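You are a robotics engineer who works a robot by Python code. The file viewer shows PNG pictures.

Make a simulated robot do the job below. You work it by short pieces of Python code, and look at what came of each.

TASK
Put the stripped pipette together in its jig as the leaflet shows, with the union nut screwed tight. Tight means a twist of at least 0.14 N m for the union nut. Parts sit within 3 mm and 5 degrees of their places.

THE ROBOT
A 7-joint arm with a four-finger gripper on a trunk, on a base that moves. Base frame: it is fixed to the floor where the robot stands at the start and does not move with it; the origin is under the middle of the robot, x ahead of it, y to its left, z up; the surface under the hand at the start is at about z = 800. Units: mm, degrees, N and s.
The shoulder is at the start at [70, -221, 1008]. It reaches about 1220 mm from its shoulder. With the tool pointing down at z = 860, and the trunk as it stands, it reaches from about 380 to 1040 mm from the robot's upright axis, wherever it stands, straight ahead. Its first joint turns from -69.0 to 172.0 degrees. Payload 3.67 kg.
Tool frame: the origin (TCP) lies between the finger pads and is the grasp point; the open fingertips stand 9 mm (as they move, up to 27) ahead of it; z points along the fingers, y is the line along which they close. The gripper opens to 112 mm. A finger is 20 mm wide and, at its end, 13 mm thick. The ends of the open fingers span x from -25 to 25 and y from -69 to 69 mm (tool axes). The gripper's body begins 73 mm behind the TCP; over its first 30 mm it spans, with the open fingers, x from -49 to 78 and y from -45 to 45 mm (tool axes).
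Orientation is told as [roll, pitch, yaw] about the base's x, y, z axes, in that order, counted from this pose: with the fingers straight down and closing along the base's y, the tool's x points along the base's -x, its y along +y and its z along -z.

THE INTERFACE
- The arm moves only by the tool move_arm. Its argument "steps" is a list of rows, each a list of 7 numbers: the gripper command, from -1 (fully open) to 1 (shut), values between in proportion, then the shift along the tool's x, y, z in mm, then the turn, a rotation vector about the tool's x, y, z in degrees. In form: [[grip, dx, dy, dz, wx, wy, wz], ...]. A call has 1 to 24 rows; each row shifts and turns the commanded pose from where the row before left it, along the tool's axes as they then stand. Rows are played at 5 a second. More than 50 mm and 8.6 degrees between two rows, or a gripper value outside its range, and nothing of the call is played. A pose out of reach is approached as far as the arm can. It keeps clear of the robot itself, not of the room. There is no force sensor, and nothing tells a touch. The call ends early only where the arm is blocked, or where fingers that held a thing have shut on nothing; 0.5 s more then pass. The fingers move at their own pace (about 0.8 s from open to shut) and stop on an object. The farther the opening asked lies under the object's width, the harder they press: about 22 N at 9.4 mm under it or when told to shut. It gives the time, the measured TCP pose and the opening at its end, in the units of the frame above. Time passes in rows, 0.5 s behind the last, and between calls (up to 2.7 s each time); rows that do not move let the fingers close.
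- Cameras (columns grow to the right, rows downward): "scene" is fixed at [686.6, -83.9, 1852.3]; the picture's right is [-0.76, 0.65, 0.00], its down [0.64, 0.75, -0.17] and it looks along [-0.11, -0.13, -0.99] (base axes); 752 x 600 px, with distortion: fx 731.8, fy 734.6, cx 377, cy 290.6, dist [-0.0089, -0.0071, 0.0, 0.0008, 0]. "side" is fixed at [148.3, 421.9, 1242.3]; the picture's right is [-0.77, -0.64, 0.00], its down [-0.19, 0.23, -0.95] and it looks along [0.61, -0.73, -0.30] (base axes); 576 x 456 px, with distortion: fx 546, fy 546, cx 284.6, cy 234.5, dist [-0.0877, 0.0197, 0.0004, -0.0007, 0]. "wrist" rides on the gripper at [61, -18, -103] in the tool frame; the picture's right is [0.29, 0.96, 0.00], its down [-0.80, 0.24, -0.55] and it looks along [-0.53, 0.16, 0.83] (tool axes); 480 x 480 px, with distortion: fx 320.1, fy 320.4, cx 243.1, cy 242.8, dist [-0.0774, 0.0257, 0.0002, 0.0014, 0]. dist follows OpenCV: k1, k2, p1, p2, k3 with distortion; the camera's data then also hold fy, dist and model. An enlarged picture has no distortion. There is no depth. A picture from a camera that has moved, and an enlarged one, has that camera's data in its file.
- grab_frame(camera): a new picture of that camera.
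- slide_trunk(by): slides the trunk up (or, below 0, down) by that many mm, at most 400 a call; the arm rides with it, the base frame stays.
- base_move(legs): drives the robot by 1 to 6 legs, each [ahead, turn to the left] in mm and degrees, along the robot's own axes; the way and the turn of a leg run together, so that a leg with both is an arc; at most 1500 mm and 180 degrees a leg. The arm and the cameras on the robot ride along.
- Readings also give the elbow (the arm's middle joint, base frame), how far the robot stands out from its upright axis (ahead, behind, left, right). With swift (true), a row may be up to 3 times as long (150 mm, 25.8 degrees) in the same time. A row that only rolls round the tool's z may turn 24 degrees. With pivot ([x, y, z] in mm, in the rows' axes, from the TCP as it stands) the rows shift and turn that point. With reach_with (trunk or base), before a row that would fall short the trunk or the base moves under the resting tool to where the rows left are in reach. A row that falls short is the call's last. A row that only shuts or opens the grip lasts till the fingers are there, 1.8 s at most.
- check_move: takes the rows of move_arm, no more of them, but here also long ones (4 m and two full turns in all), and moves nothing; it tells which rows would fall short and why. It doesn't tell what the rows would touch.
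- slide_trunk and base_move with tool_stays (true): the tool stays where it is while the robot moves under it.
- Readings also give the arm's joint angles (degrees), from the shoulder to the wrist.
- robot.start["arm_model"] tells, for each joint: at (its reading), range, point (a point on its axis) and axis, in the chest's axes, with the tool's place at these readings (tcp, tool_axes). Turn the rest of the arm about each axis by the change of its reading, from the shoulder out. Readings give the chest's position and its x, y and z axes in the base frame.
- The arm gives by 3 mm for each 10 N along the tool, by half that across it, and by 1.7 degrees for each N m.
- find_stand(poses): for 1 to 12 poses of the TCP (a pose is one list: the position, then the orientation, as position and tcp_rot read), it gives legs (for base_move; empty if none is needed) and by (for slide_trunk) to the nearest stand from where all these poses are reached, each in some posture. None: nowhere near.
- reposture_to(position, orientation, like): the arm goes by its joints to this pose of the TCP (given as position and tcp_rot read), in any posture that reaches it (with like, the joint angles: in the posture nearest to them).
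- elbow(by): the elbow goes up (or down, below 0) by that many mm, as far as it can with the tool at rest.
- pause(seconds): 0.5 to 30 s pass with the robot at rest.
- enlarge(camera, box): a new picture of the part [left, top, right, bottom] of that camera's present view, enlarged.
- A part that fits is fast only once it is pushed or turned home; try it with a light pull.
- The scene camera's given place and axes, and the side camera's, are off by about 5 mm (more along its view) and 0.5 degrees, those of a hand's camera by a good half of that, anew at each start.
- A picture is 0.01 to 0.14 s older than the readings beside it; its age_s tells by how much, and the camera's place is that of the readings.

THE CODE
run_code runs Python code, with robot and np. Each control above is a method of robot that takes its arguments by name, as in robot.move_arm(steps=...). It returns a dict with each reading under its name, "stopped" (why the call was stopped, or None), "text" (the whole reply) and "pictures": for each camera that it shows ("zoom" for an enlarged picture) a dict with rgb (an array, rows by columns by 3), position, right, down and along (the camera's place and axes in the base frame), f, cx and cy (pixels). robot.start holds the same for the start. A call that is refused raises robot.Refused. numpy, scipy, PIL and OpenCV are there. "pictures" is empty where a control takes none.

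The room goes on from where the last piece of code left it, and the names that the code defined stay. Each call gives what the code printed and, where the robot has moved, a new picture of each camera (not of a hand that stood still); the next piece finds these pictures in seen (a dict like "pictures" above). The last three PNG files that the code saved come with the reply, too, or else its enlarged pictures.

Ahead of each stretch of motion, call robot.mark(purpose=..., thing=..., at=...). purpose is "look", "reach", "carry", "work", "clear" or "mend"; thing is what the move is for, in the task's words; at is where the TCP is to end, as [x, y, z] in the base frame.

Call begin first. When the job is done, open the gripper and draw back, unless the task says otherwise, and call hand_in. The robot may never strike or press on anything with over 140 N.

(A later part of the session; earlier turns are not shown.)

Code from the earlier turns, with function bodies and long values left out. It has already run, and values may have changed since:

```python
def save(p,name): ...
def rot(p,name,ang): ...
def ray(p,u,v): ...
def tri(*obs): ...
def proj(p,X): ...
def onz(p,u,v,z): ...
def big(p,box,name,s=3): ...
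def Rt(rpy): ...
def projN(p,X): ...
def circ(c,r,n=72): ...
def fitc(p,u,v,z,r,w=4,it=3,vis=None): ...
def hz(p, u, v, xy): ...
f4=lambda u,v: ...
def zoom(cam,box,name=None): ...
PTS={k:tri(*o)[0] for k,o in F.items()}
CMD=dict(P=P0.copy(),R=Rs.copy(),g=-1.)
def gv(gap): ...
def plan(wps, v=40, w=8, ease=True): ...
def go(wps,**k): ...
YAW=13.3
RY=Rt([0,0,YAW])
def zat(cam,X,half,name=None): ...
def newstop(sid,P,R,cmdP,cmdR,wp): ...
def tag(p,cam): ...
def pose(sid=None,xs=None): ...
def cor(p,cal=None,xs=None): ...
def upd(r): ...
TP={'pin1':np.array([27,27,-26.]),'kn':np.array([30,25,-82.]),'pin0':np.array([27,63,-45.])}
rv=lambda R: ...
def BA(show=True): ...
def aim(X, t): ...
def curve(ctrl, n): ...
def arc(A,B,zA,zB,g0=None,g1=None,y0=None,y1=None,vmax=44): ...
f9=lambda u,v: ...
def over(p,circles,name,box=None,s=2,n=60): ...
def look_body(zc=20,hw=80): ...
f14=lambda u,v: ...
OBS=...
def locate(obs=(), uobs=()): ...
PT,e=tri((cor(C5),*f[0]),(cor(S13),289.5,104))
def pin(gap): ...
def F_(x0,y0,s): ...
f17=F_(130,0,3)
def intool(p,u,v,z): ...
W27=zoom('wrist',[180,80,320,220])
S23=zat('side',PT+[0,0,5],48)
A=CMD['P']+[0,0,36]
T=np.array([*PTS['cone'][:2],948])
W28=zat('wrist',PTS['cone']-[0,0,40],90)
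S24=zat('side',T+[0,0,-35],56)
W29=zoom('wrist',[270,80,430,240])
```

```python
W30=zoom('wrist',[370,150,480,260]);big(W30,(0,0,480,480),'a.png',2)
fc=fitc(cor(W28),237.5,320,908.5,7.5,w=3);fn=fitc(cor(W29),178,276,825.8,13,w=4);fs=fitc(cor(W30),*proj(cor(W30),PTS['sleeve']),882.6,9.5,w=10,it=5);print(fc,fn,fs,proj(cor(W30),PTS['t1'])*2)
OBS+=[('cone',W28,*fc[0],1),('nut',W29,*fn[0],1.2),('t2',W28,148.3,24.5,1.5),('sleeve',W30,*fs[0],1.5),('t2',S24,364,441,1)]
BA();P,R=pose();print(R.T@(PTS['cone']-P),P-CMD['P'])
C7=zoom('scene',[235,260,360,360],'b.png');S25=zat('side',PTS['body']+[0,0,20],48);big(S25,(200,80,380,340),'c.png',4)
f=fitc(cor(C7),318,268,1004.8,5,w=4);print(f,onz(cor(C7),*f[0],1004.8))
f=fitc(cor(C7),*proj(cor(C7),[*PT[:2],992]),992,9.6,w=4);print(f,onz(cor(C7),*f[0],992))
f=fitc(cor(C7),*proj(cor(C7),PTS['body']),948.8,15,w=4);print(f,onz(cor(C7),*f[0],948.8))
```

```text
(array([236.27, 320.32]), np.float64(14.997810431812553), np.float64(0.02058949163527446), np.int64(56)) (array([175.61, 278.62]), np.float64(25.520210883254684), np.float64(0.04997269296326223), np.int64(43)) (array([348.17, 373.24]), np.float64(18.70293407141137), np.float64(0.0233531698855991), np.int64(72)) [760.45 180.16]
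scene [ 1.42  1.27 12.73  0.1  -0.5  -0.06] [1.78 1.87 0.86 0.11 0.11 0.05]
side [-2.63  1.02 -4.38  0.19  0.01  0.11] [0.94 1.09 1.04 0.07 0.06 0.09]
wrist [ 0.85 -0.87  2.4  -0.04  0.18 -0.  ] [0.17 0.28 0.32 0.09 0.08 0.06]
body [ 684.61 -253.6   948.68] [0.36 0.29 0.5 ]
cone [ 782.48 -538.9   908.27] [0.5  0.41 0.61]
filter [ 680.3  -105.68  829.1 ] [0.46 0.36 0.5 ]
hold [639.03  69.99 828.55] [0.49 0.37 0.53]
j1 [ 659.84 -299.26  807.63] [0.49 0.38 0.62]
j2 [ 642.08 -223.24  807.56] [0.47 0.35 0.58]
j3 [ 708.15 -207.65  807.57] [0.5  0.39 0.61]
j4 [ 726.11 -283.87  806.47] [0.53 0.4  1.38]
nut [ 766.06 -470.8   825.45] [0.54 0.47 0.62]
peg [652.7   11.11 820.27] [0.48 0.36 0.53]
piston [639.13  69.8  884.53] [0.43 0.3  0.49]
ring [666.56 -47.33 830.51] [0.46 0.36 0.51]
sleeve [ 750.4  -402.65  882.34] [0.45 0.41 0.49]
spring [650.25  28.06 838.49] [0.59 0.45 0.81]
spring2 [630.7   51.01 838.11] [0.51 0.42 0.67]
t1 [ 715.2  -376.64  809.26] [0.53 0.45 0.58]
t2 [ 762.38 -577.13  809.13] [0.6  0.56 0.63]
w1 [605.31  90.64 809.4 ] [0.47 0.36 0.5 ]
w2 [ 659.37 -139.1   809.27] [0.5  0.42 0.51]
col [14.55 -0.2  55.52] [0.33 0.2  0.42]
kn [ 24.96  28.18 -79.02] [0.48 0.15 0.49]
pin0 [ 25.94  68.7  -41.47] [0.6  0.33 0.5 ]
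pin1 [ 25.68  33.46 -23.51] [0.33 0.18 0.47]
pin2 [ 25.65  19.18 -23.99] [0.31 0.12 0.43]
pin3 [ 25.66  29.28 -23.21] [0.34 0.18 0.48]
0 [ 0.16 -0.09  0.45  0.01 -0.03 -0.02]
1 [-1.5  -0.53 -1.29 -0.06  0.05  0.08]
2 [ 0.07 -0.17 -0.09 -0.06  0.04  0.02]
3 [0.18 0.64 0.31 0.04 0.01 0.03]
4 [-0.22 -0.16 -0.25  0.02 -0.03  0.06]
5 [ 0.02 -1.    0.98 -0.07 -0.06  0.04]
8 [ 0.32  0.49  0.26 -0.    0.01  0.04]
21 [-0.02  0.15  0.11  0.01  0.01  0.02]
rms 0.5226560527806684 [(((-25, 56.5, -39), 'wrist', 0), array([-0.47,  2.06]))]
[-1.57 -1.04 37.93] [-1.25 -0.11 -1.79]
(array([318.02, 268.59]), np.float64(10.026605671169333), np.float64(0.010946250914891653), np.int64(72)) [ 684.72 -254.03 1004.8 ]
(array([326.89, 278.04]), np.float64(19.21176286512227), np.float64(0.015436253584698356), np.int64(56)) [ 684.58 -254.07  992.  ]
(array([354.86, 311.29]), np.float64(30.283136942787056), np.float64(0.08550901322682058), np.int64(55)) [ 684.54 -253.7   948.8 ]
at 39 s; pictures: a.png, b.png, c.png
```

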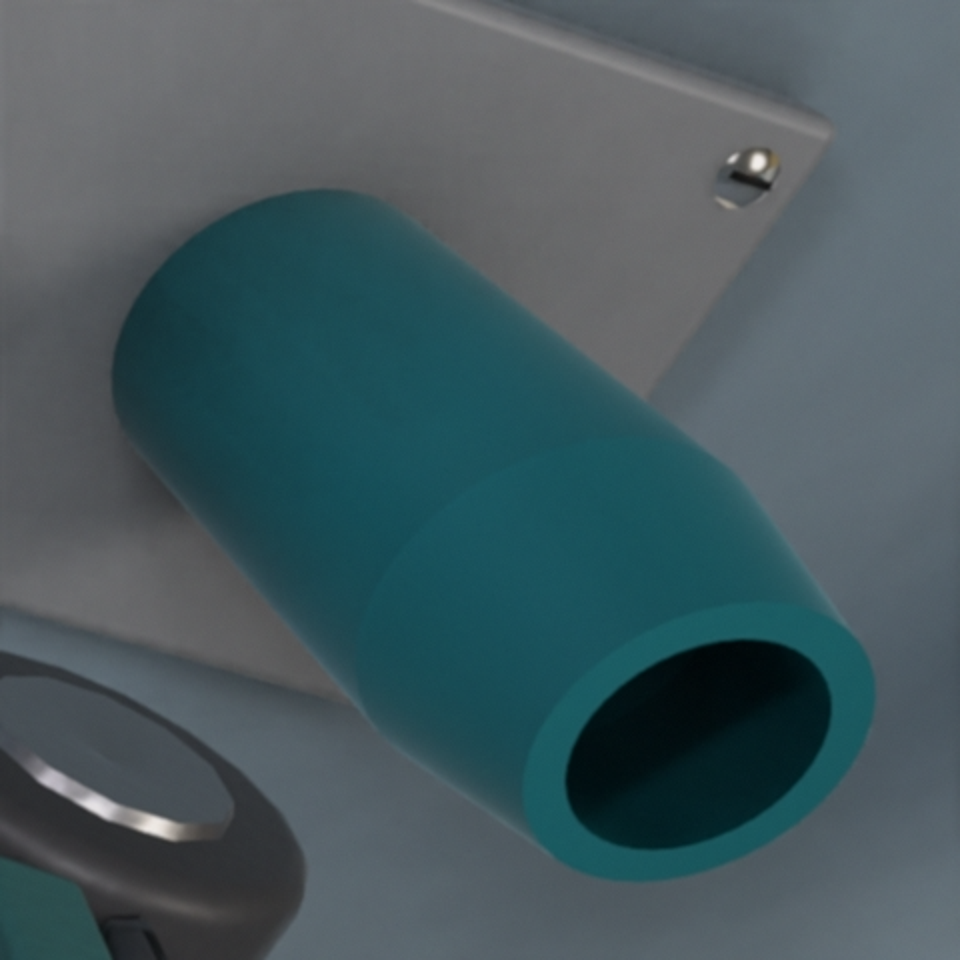

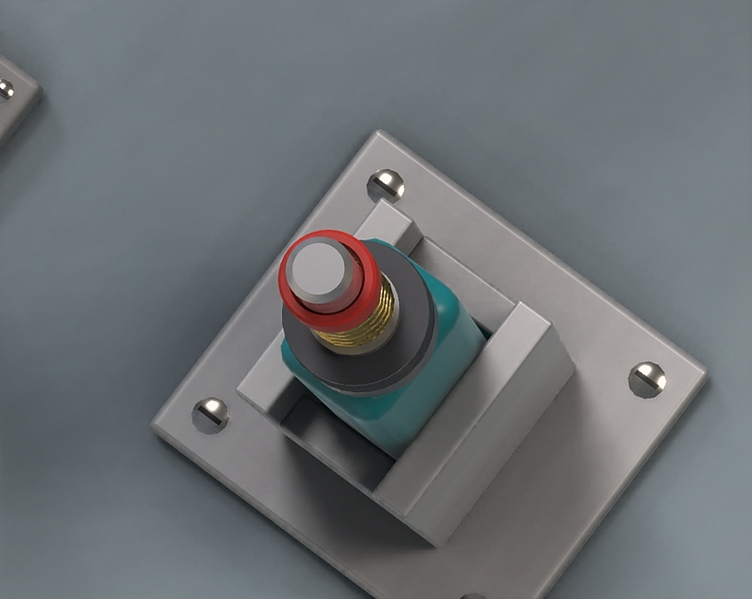

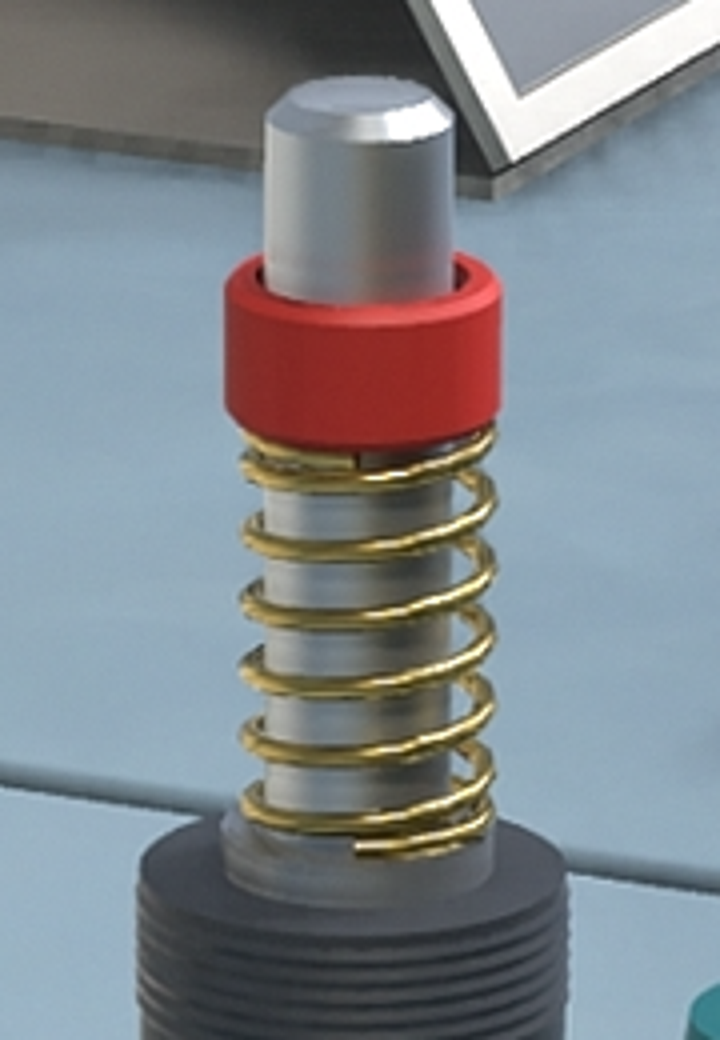

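```python
T=np.array([*PTS['cone'][:2],873])+[0.9,0.5,0]
r=go([(T+[0,0,55],None,None),(T+[0,0,10],None,gv(38),23),(T,None,gv(33),5),(None,None,gv(26)),(None,None,gv(12)),(None,None,None)])
W31=zoom('wrist',[150,110,350,310]);big(W31,(0,0,480,480),'a.png',2)
S26=zat('side',T+[0,0,-10],56);big(S26,(0,0,576,454),'b.png',2)
```

```text
t 41.8 pos [783.6, -538.4, 873.8] rot [0.1, 0.1, 13.3] gap 22.5 err [ 0.22 -0.    0.8 ] stopped None 
 q [141.7, 39.8, 9.5, 85.4, -43.0, -61.7, -8.4] chest [-0.5, -1.5, 1007.9]
 sid 22 camP-P [-1.15 -0.43  1.48]
at 42 s; pictures: scene, wrist, side, a.png, b.png
```

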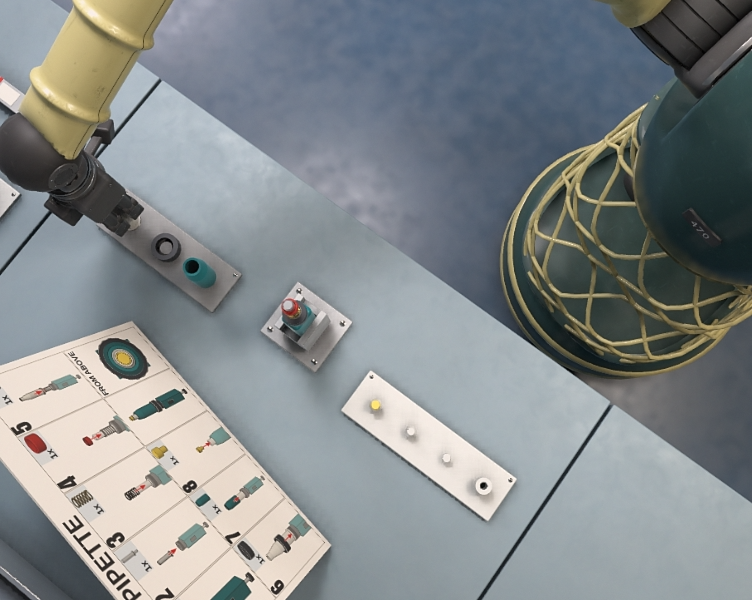

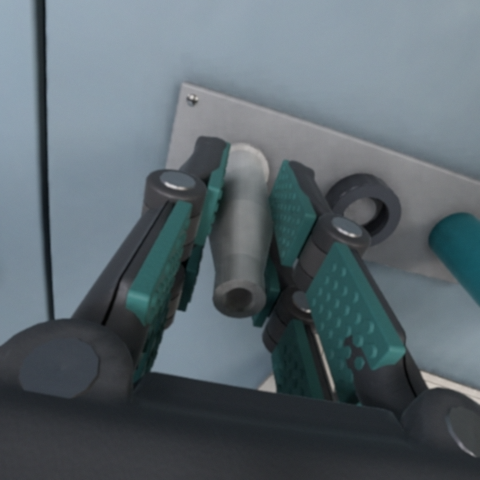

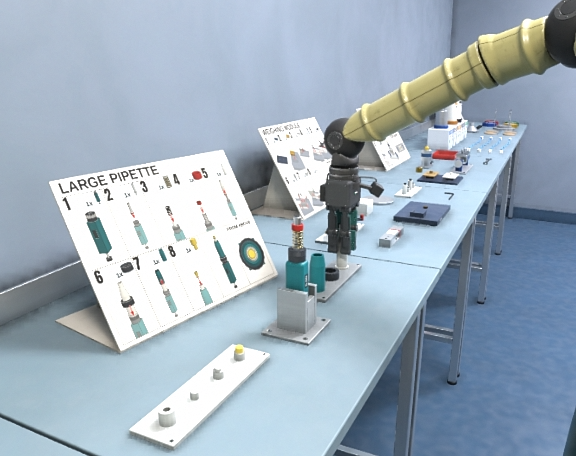

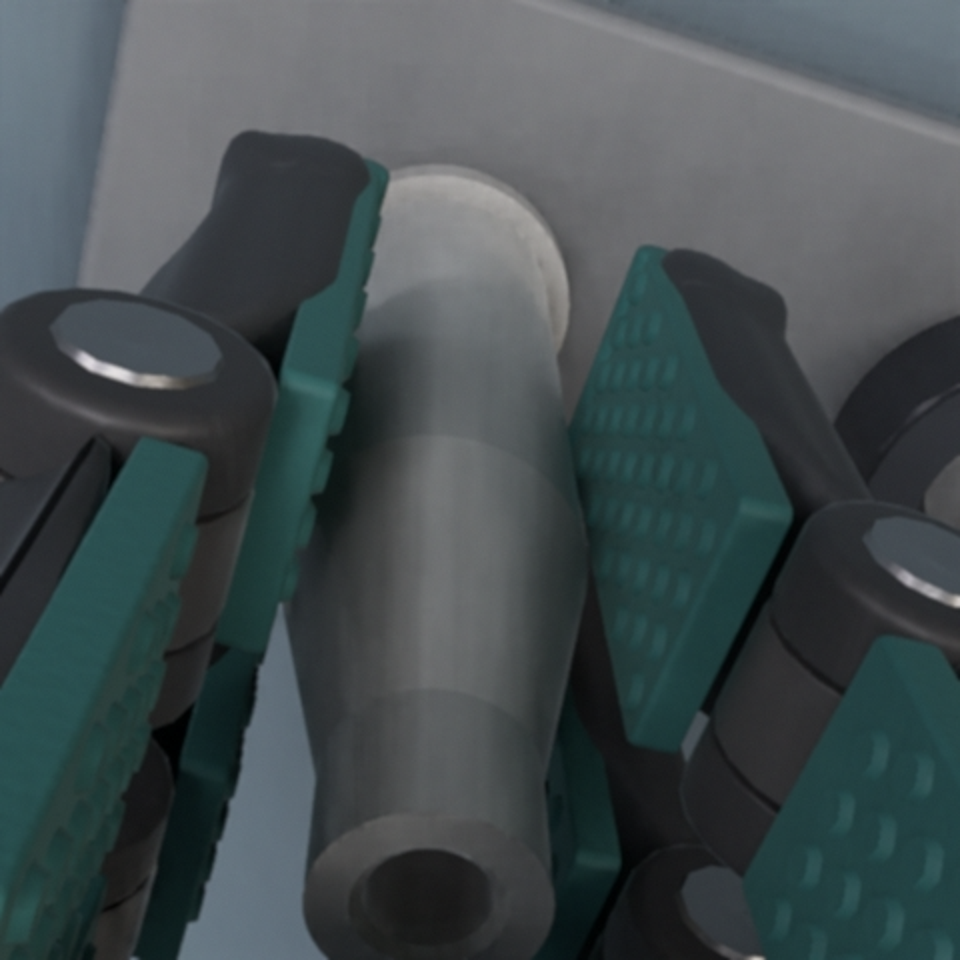

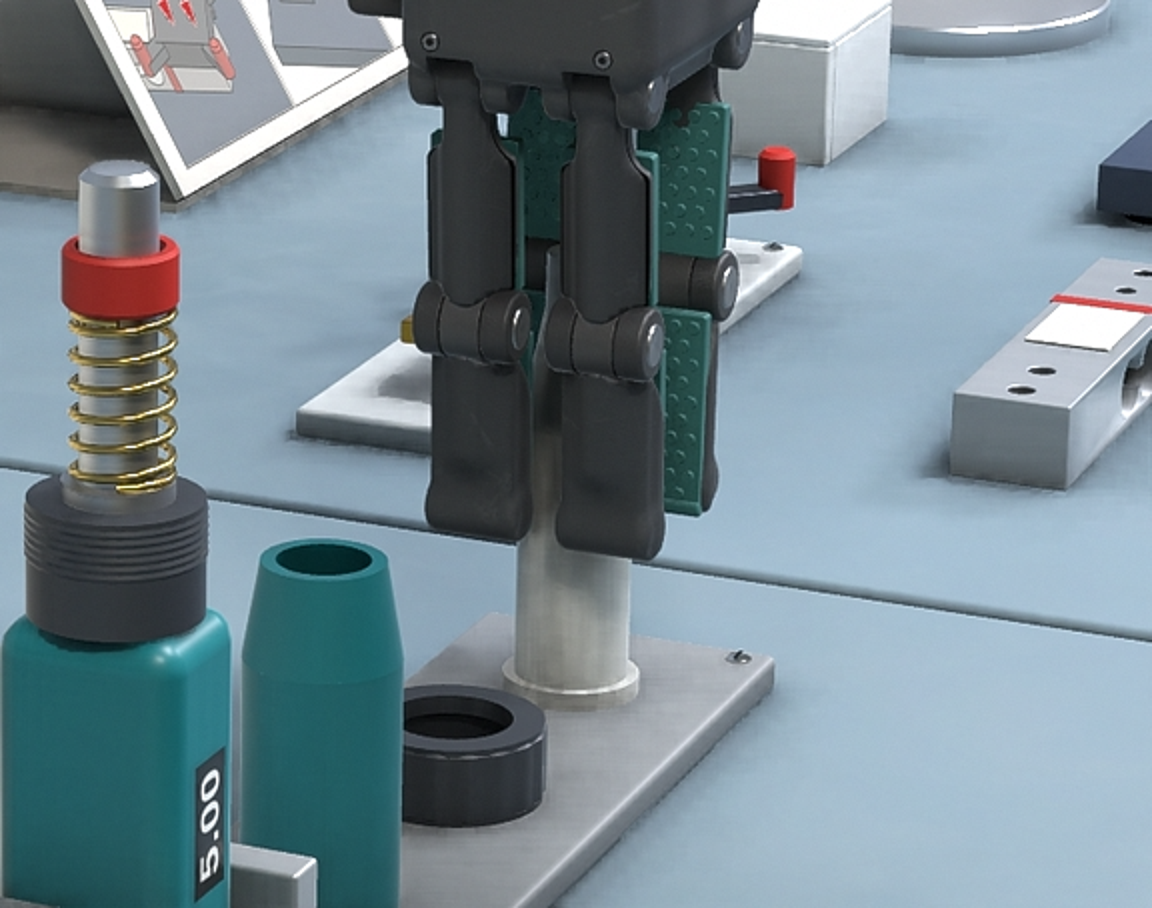

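```python
AX=np.array([685.3,-253.0,0]);T=AX+[0,0,1064]
robot.mark(purpose='carry',thing='tip cone',at=[float(T[0]),float(T[1]),1014.])
A=CMD['P']+[0,0,50]
wps=[(CMD['P']+[0,0,10],None,None),(A,None,None,20)]+arc(A,T+[0,0,28],1130,1140)+[(T+[0,0,18],None,None),(T,None,None,6)]
print([w[0].round() for w in wps])
r=go(wps)
W32=zoom('wrist',[170,70,330,230]);big(W32,(0,0,480,480),'a.png',2)
S27=zat('side',PT+[0,0,5],48);big(S27,(130,0,430,454),'b.png',3)
```

```text
[array([ 783., -538.,  883.]), array([ 783., -538.,  923.]), array([ 783., -538.,  944.]), array([ 783., -538.,  978.]), array([ 782., -535., 1020.]), array([ 778., -524., 1059.]), array([ 770., -499., 1091.]), array([ 758., -465., 1111.]), array([ 745., -427., 1122.]), array([ 732., -388., 1128.]), array([ 718., -349., 1131.]), array([ 705., -310., 1131.]), array([ 692., -271., 1124.]), array([ 686., -254., 1106.]), array([ 685., -253., 1092.]), array([ 685., -253., 1082.]), array([ 685., -253., 1064.])]
t 46.2 pos [683.3, -252.3, 1065.1] rot [0.0, 0.2, 13.3] gap 22.5 err [-2.   0.7  1.1] stopped None 
 q [160.2, 24.2, 18.9, 103.7, -31.1, -67.1, 11.4] chest [-0.6, -1.1, 1008.1]
 sid 23 camP-P [-0.37 -0.24  0.99]
at 46 s; pictures: scene, wrist, side, a.png, b.png
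```

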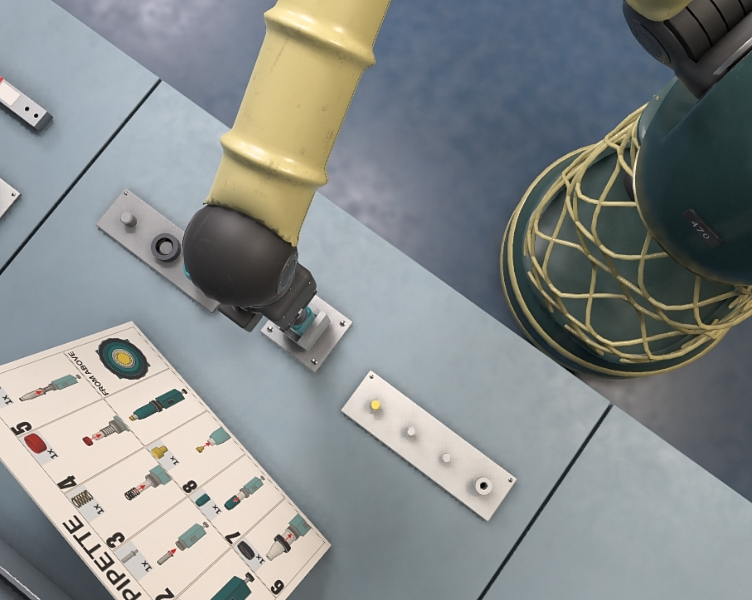

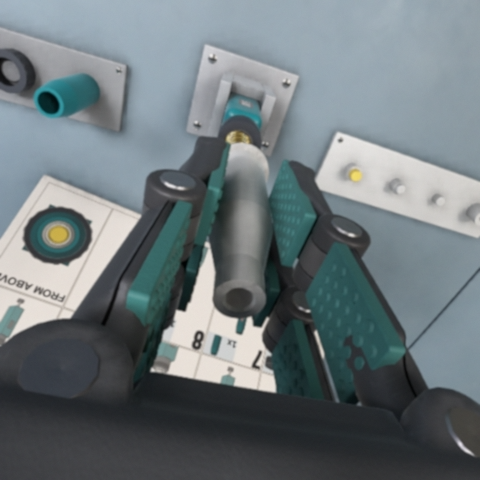

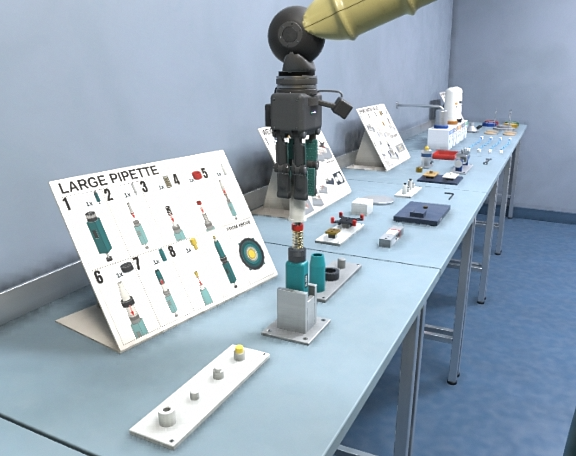

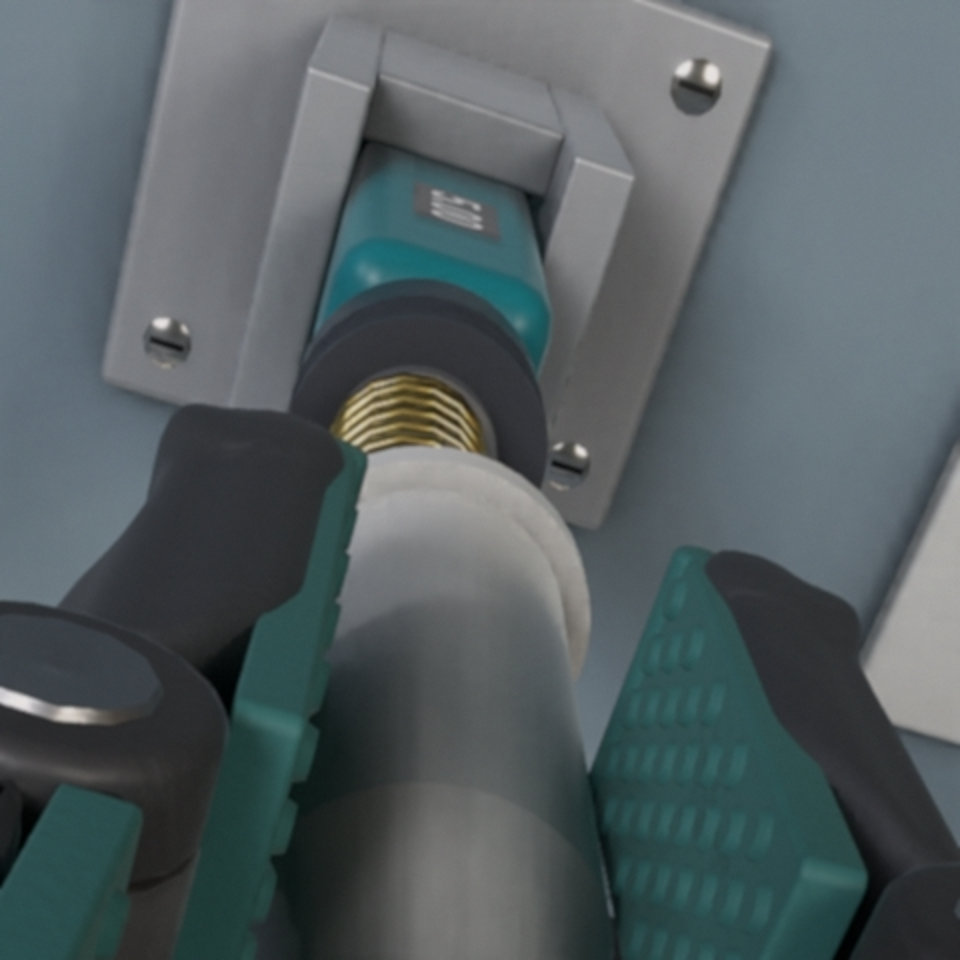

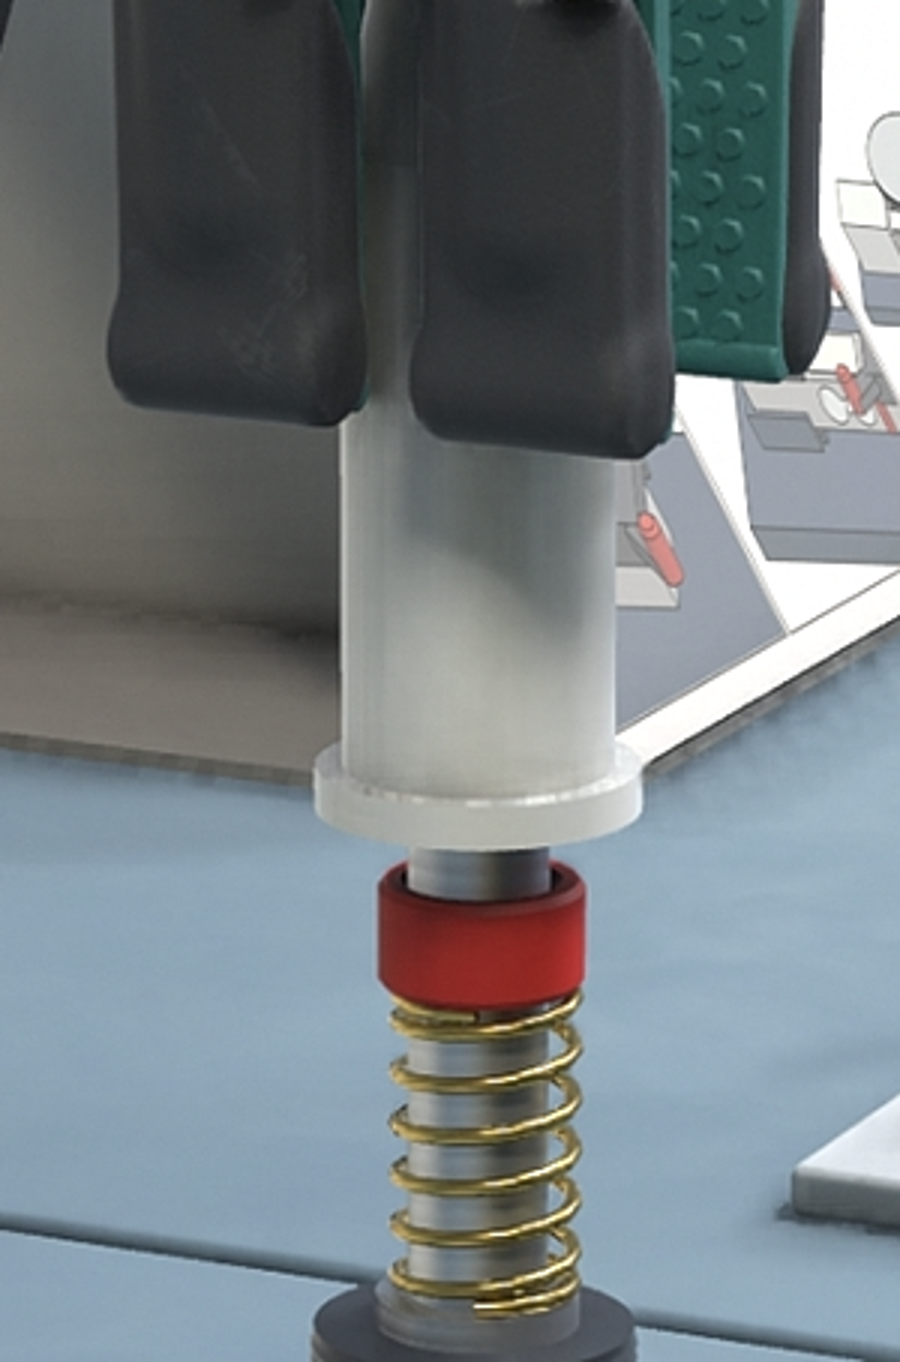

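```python
S28=zat('side',PT+[0,0,50],48);big(S28,(130,0,430,454),'b.png',3)
fb=fitc(cor(W32),208,222,948.7,15,w=4);print(fb)
TP['tmp']=np.array([0,0,65.6])
P,R=locate([('body',W32,*fb[0],1.5),('j4',W32,83.5,171,1),('j2',W32,348,43,1),('j3',W32,283.5,232.5,1.2)],[('tmp',1,S27,*f17(478.5,808),1.5)]);del TP['tmp']
c=P+R@np.array([0,0,65.6]);ff=fitc(cor(W32),*proj(cor(W32),c),c[2],15,w=4);print(c,ff,onz(cor(W32),*ff[0],c[2]))
over(W32,[(c,15),(c+[0,0,3.5],12.5),(c+[0,0,61.5],12.5),(PTS['body'],15)],'a.png',(120,120,330,480),3)
print([hz(cor(S27),*f17(*a),PT[:2]) for a in[(314,808),(643,808),(378,940),(585,940),(341,500),(615,500),(343,750),(614,750)]])
```

```text
(array([207.97, 215.42]), np.float64(29.652035596038008), np.float64(0.046124604451639684), np.int64(41))
located [ 683.98 -252.43 1065.02] vs cmd [-1.32  0.57  1.02] res [-0.67  6.88 -0.1  -0.86 -0.01  0.24  0.21 -0.11  0.03 -0.85]
[ 683.69 -252.53  999.42] (array([210.66, 306.03]), np.float64(30.992437738622115), np.float64(0.07591961028160732), np.int64(28)) [ 684.17 -252.59  999.42]
[array([-15.2 , 998.57]), array([ 15.07, 998.72]), array([ -9.28, 985.93]), array([  9.84, 986.03]), array([ -12.74, 1027.76]), array([  12.23, 1027.86]), array([ -12.54, 1004.12]), array([  12.36, 1004.24])]
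at 46 s; pictures: b.png, a.png
```

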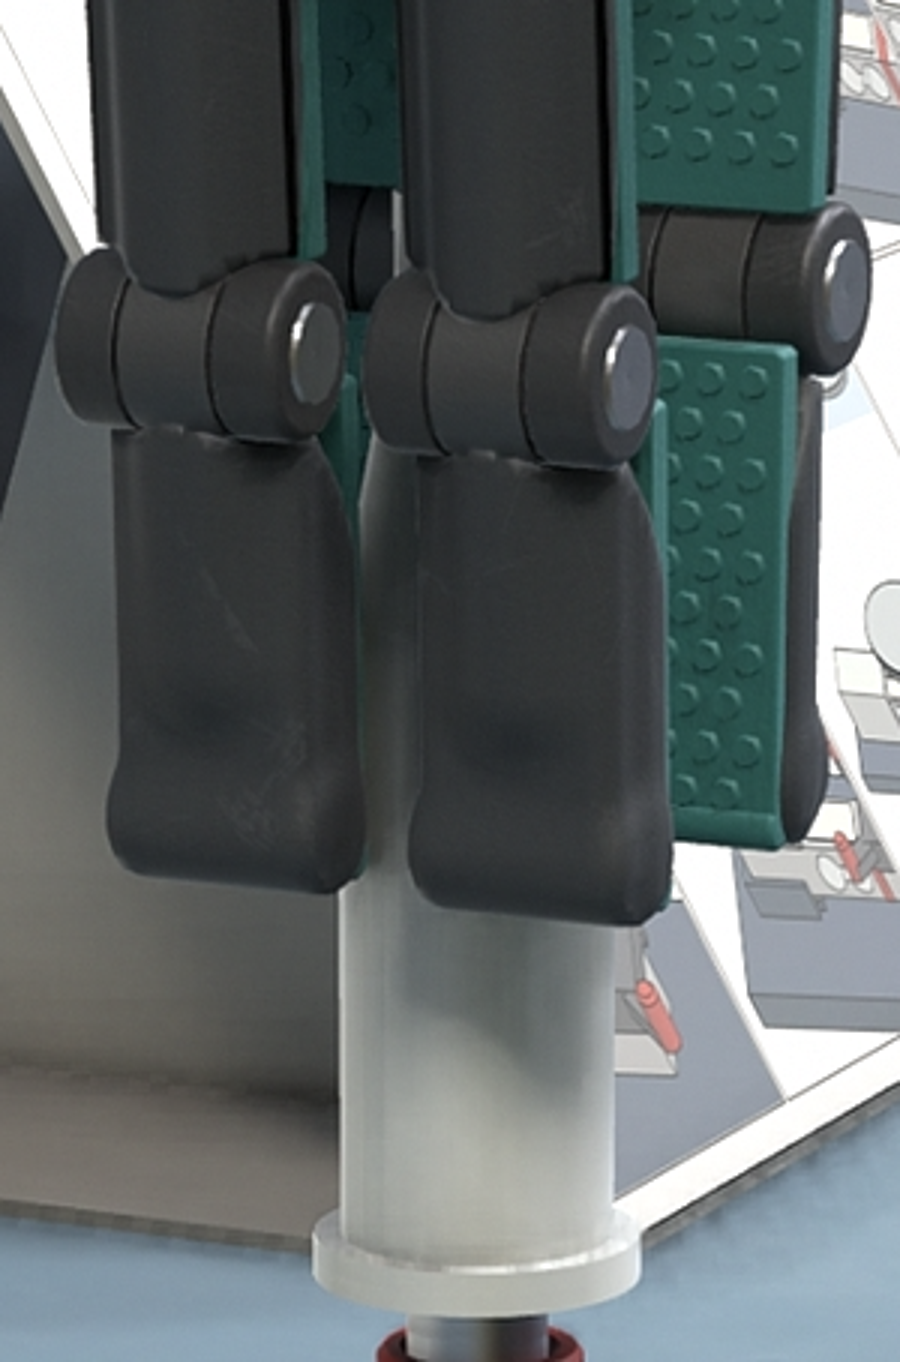

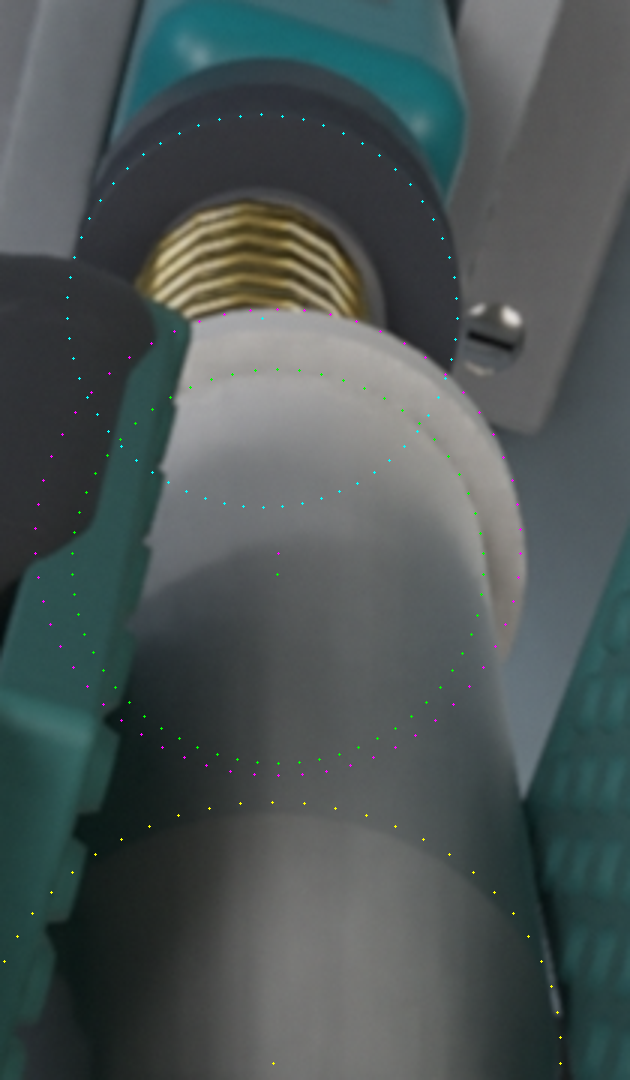

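```python
A=CMD['P']+[0.55,-1.15,-3]
r=go([(A,None,None),(A+[0,0,-12],None,None,3)])
def jigview():
    W=zoom('wrist',[170,30,330,190]);S=zat('side',PT+[0,0,5],48);return W,S
W33,S29=jigview();big(W33,(0,0,480,480),'a.png',2);big(S29,(130,0,430,454),'b.png',3)
print({k:2*proj(cor(W33),PTS[k]) for k in('j1','j2','j3','j4')})
```

```text
t 47.5 pos [684.3, -253.6, 1048.0] rot [0.1, 0.2, 13.3] gap 22.5 err [-1.55  0.55 -1.  ] stopped None 
 q [159.5, 24.2, 18.4, 104.6, -31.6, -65.5, 11.6] chest [-0.4, -1.2, 1008.0]
 sid 24 camP-P [ 0.13 -0.33  0.88]
{'j1': array([255.3 , 187.25]), 'j2': array([708.57, 344.24]), 'j3': array([575.64, 729.67]), 'j4': array([165.58, 603.61])}
at 48 s; pictures: scene, wrist, side, a.png, b.png
```

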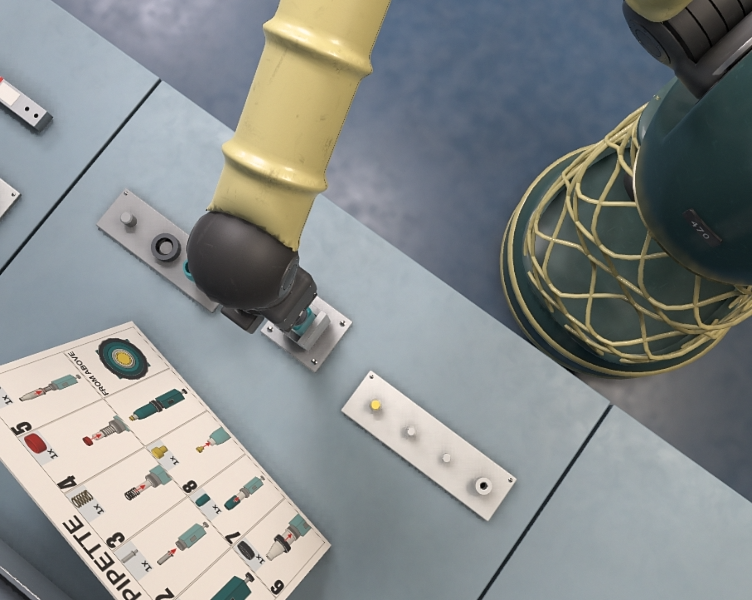

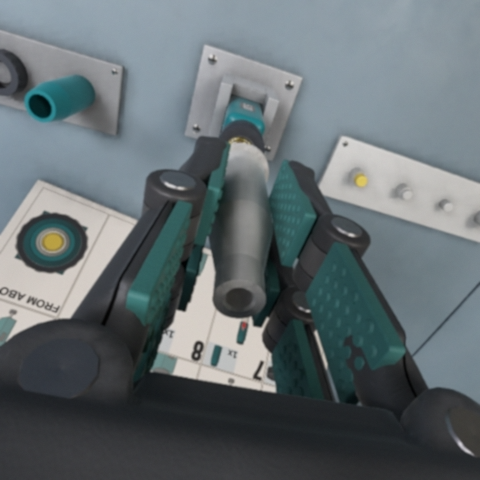

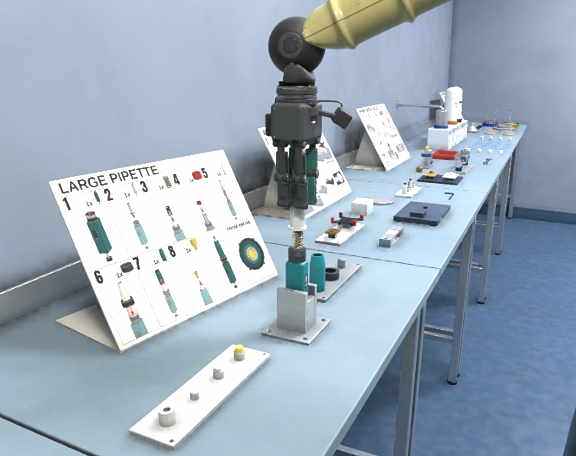

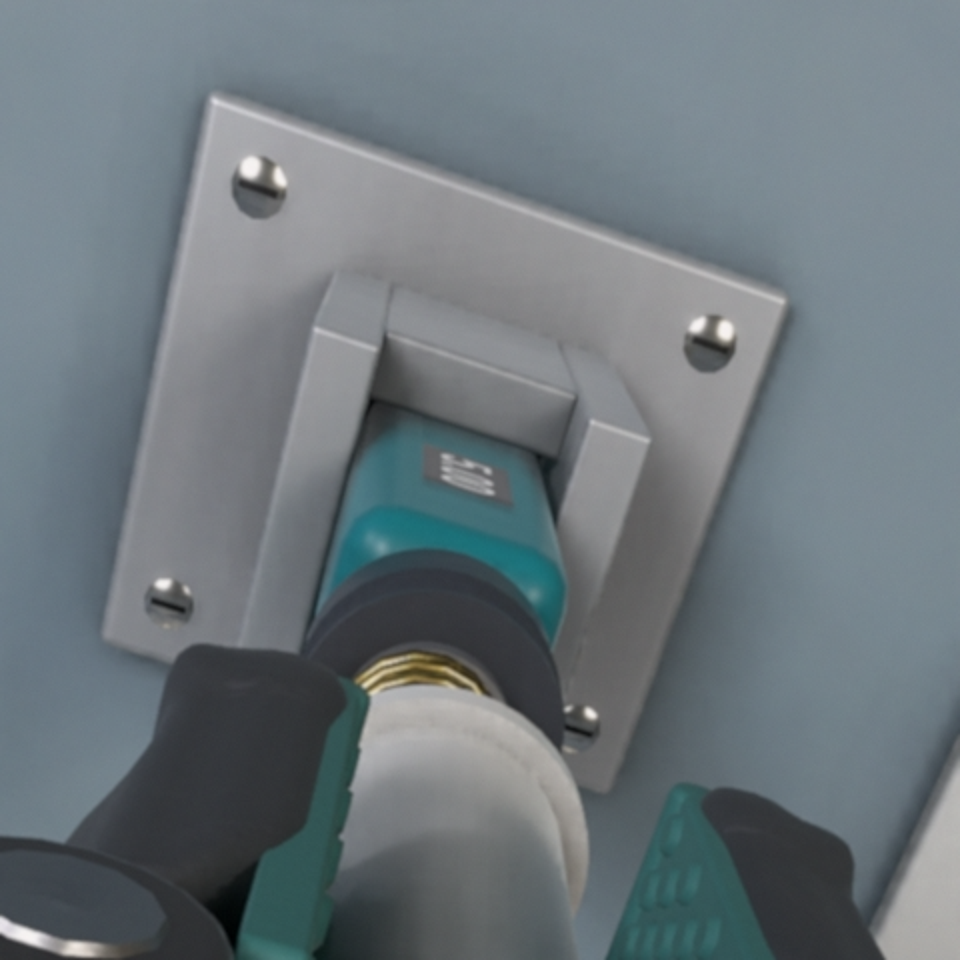

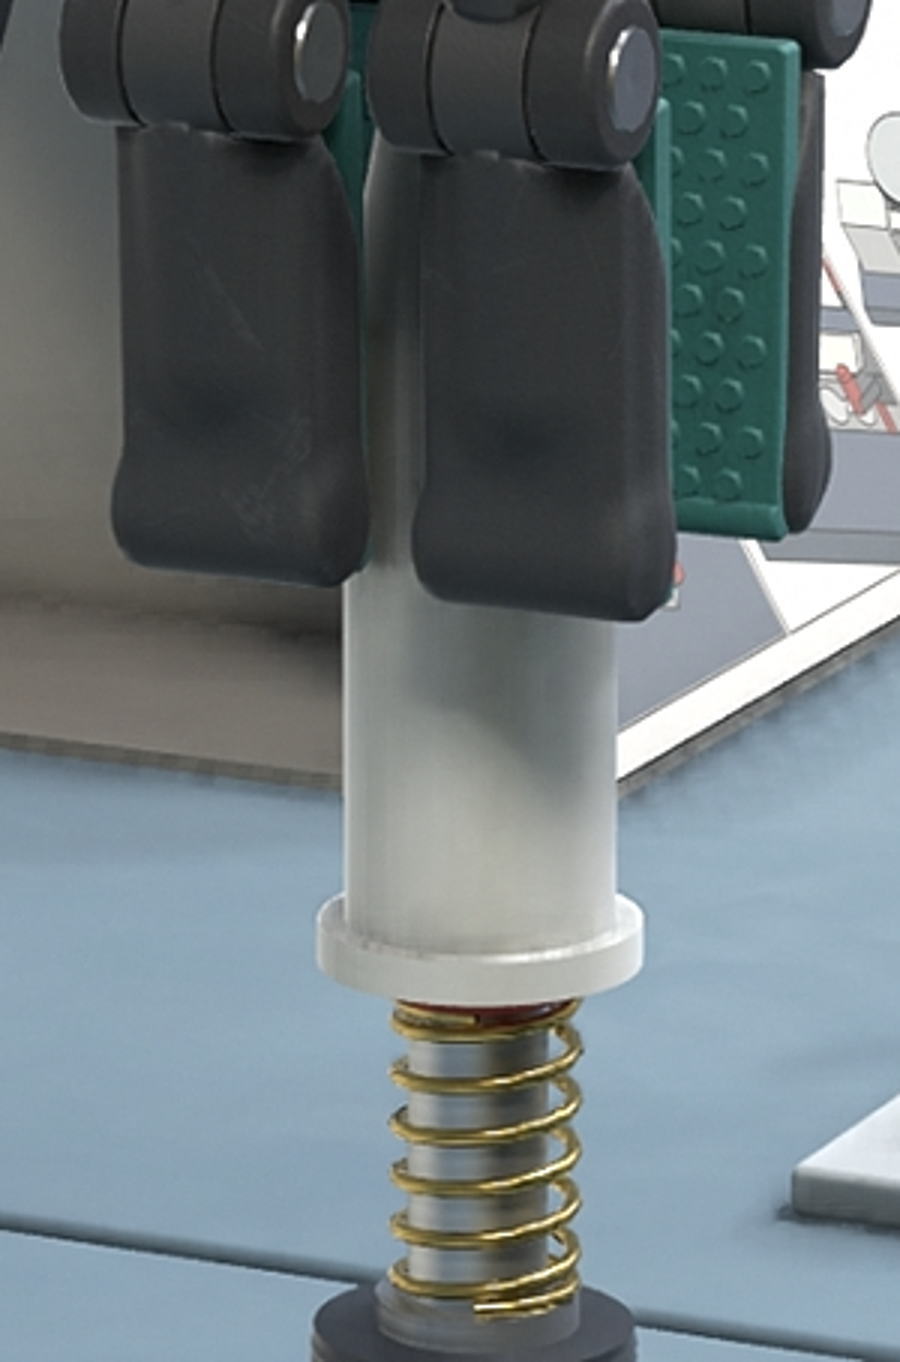

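```python
TP['tmp']=np.array([0,0.1,65.6])
P,R=locate([('j1',W33,129.7,93.5,1),('j4',W33,84.5,301.3,1),('j2',W33,355,171.7,1),('j3',W33,288.5,364,1.5)],[('tmp',1,S29,*f17(480.5,961),1.)]);del TP['tmp']
c=P+R@np.array([0,0.1,65.6]);print(c)
d=np.array([684.45,-253.85])-c[:2];d=np.clip(d,-0.6,0.6)*0.7
T=CMD['P']+[*d,948.7-c[2]-1.5];print(T)
r=go([(T+[0,0,28],None,None),(T+[0,0,9],None,None,10),(T,None,None,2.5)])
W34,S30=jigview();big(W34,(0,0,480,480),'a.png',2);S30=zat('side',PTS['body']+[0,0,20],48);big(S30,(170,80,410,350),'b.png',4)
```

```text
located [ 684.49 -253.72 1049.44] vs cmd [-1.36  0.43  0.44] res [-0.23  0.13  0.09 -0.28  0.12  0.1   0.22 -0.07  0.13  0.68]
[ 684.21 -253.66  983.84]
[ 686.02 -254.29 1012.36]
t 49.5 pos [685.1, -254.0, 1014.9] rot [0.1, 0.1, 13.3] gap 22.5 err [-0.92  0.29  2.54] stopped None 
 q [157.7, 24.4, 17.9, 106.6, -33.1, -61.9, 12.7] chest [-0.7, -1.2, 1008.1]
 sid 25 camP-P [-1.01  1.12  0.16]
at 50 s; pictures: scene, wrist, side, a.png, b.png
```

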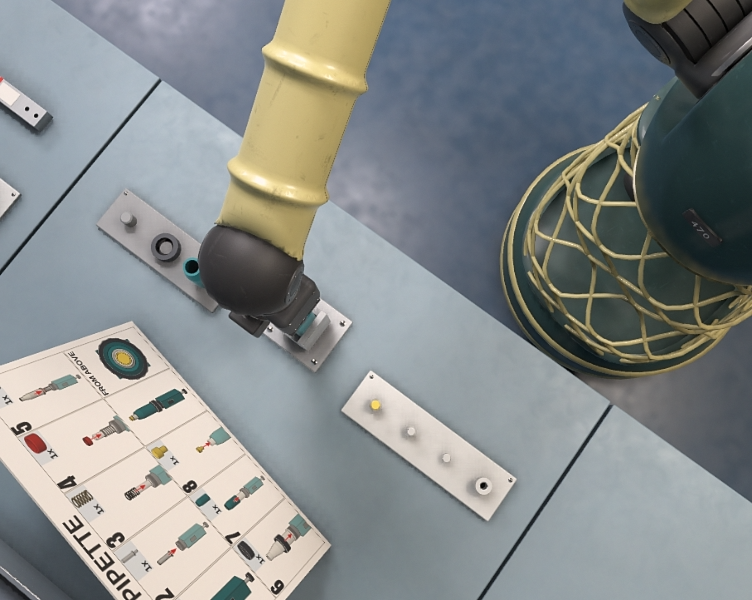

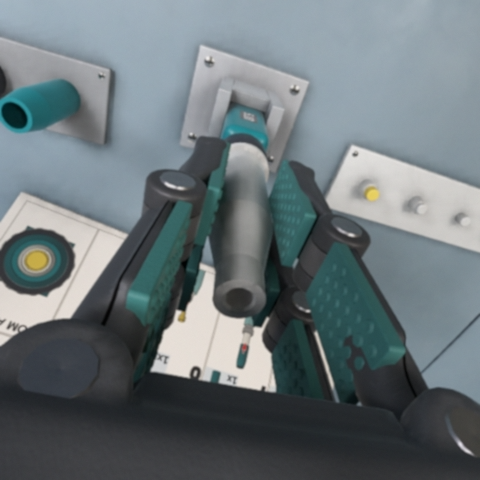

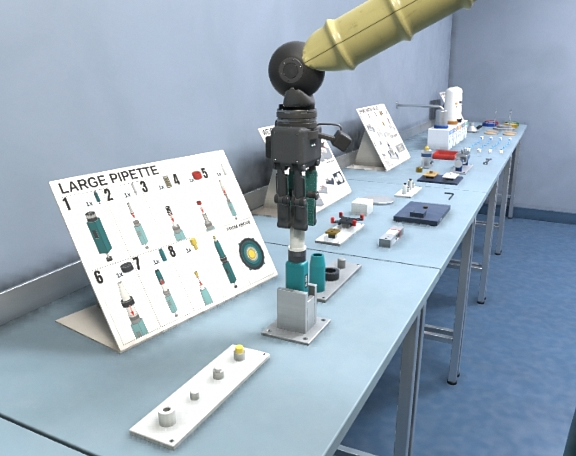

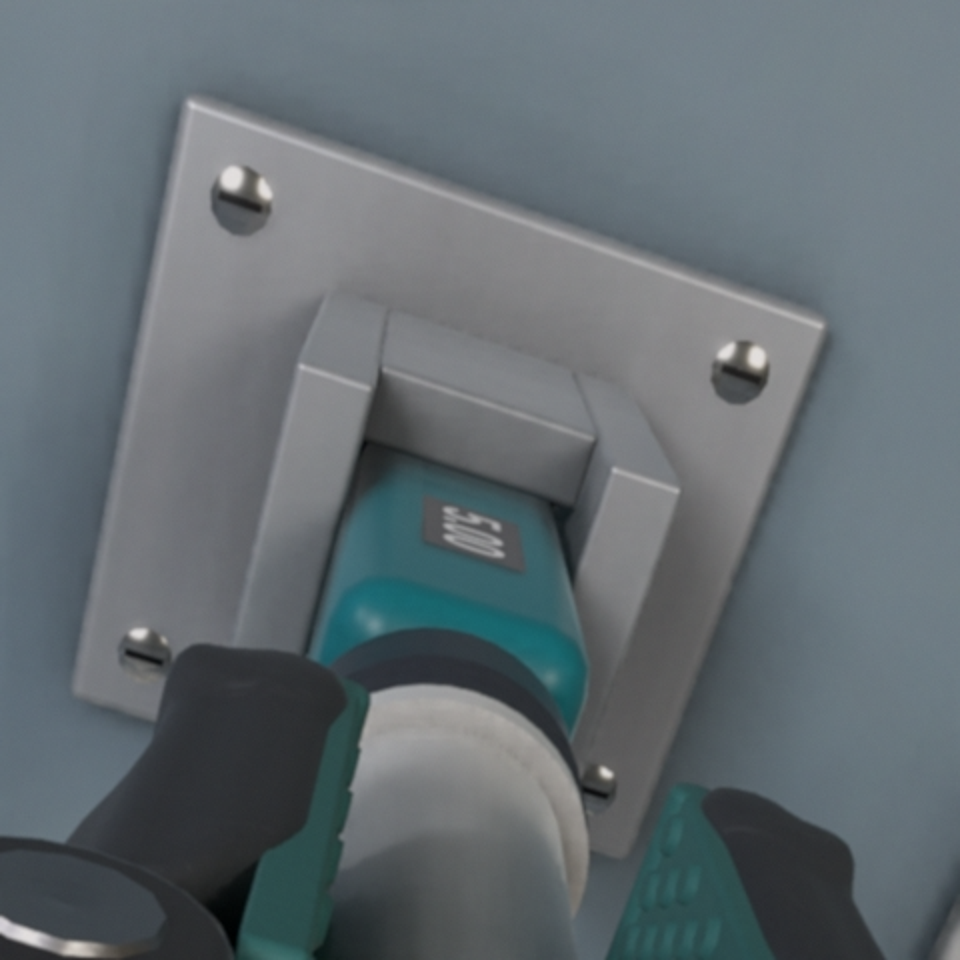

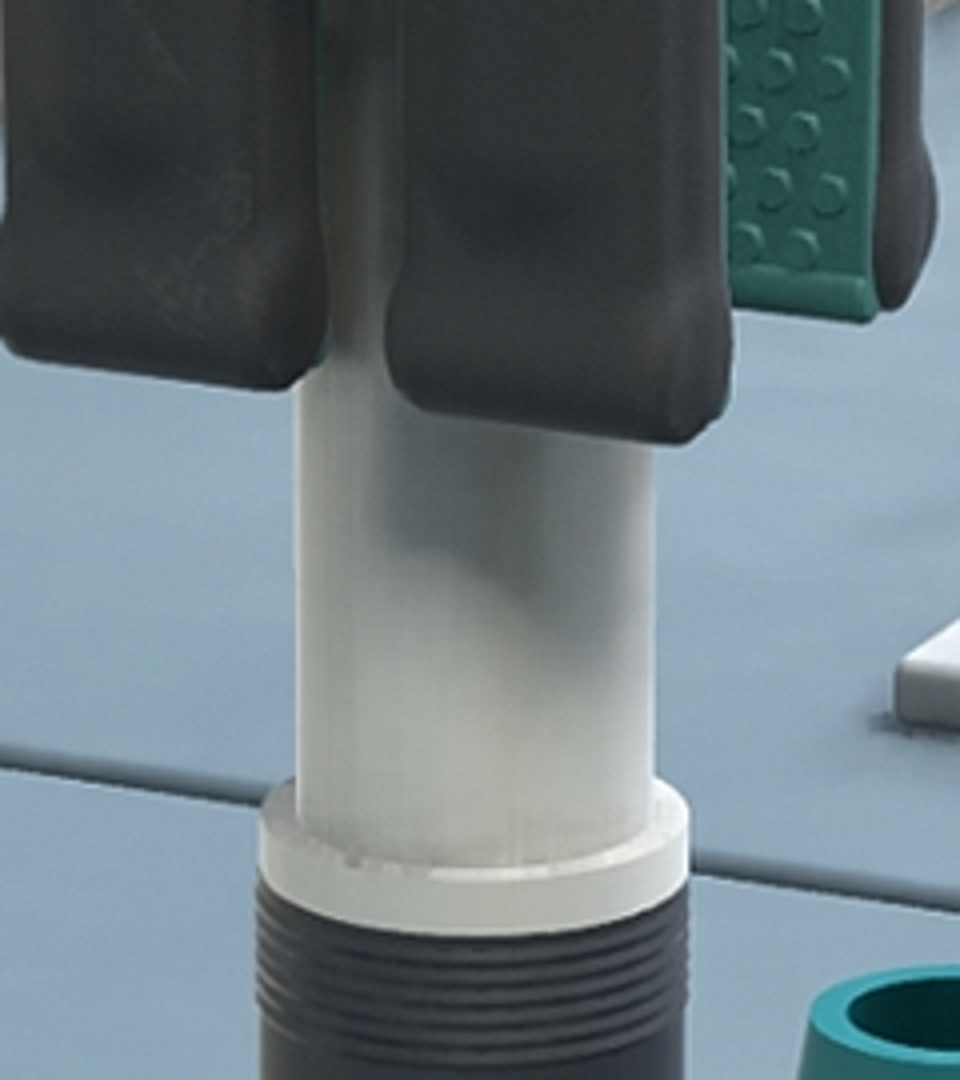

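```python
AX=CMD['P']*[1,1,0]
A=AX+[0,0,1088]
robot.mark(purpose='clear',thing='tip cone',at=A.tolist())
r=go([(CMD['P']+[0,0,1.5],None,gv(24)),(None,None,gv(42)),(A,None,None,25)])
T=np.array([*PTS['nut'][:2],866])+[0.7,0.3,0]
robot.mark(purpose='reach',thing='union nut',at=[float(T[0]),float(T[1]),845.])
wps=arc(A,T,1115,1040,gv(42),gv(56),YAW,103.3)
print([(round(np.linalg.norm((w[0]-PTS['sleeve'])[:2])),round(w[0][2])) for w in wps])
r=go(wps)
W35=zat('wrist',PTS['nut'],90);big(W35,(0,0,480,480),'a.png',2)
S31=zat('side',PTS['body']+[0,0,35],64);big(S31,(0,0,576,454),'b.png',2)
C8=zoom('scene',[235,260,360,360],'c.png')
```

```text
t 51.2 pos [684.2, -257.1, 1087.0] rot [0.1, -0.1, 13.3] gap 41.6 err [-1.82 -2.81 -1.  ] stopped None 
 q [161.3, 24.5, 19.3, 102.2, -30.6, -69.4, 10.7] chest [-0.3, -1.2, 1008.4]
 sid 26 camP-P [1.33 1.12 1.9 ]
[(153, 1102), (122, 1097), (86, 1086), (51, 1073), (19, 1057), (17, 1037), (43, 1011), (60, 978), (68, 941), (70, 904), (70, 879), (70, 866)]
t 54.3 pos [765.6, -469.9, 865.8] rot [0.0, 0.2, 103.1] gap 55.4 err [-1.16  0.6  -0.2 ] stopped None 
 q [138.4, 48.4, 25.7, 93.0, -59.1, -67.5, -82.4] chest [-0.4, -1.7, 1008.4]
 sid 27 camP-P [-1.27 -1.64 -0.39]
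at 54 s; pictures: scene, wrist, side, a.png, b.png, c.png
```

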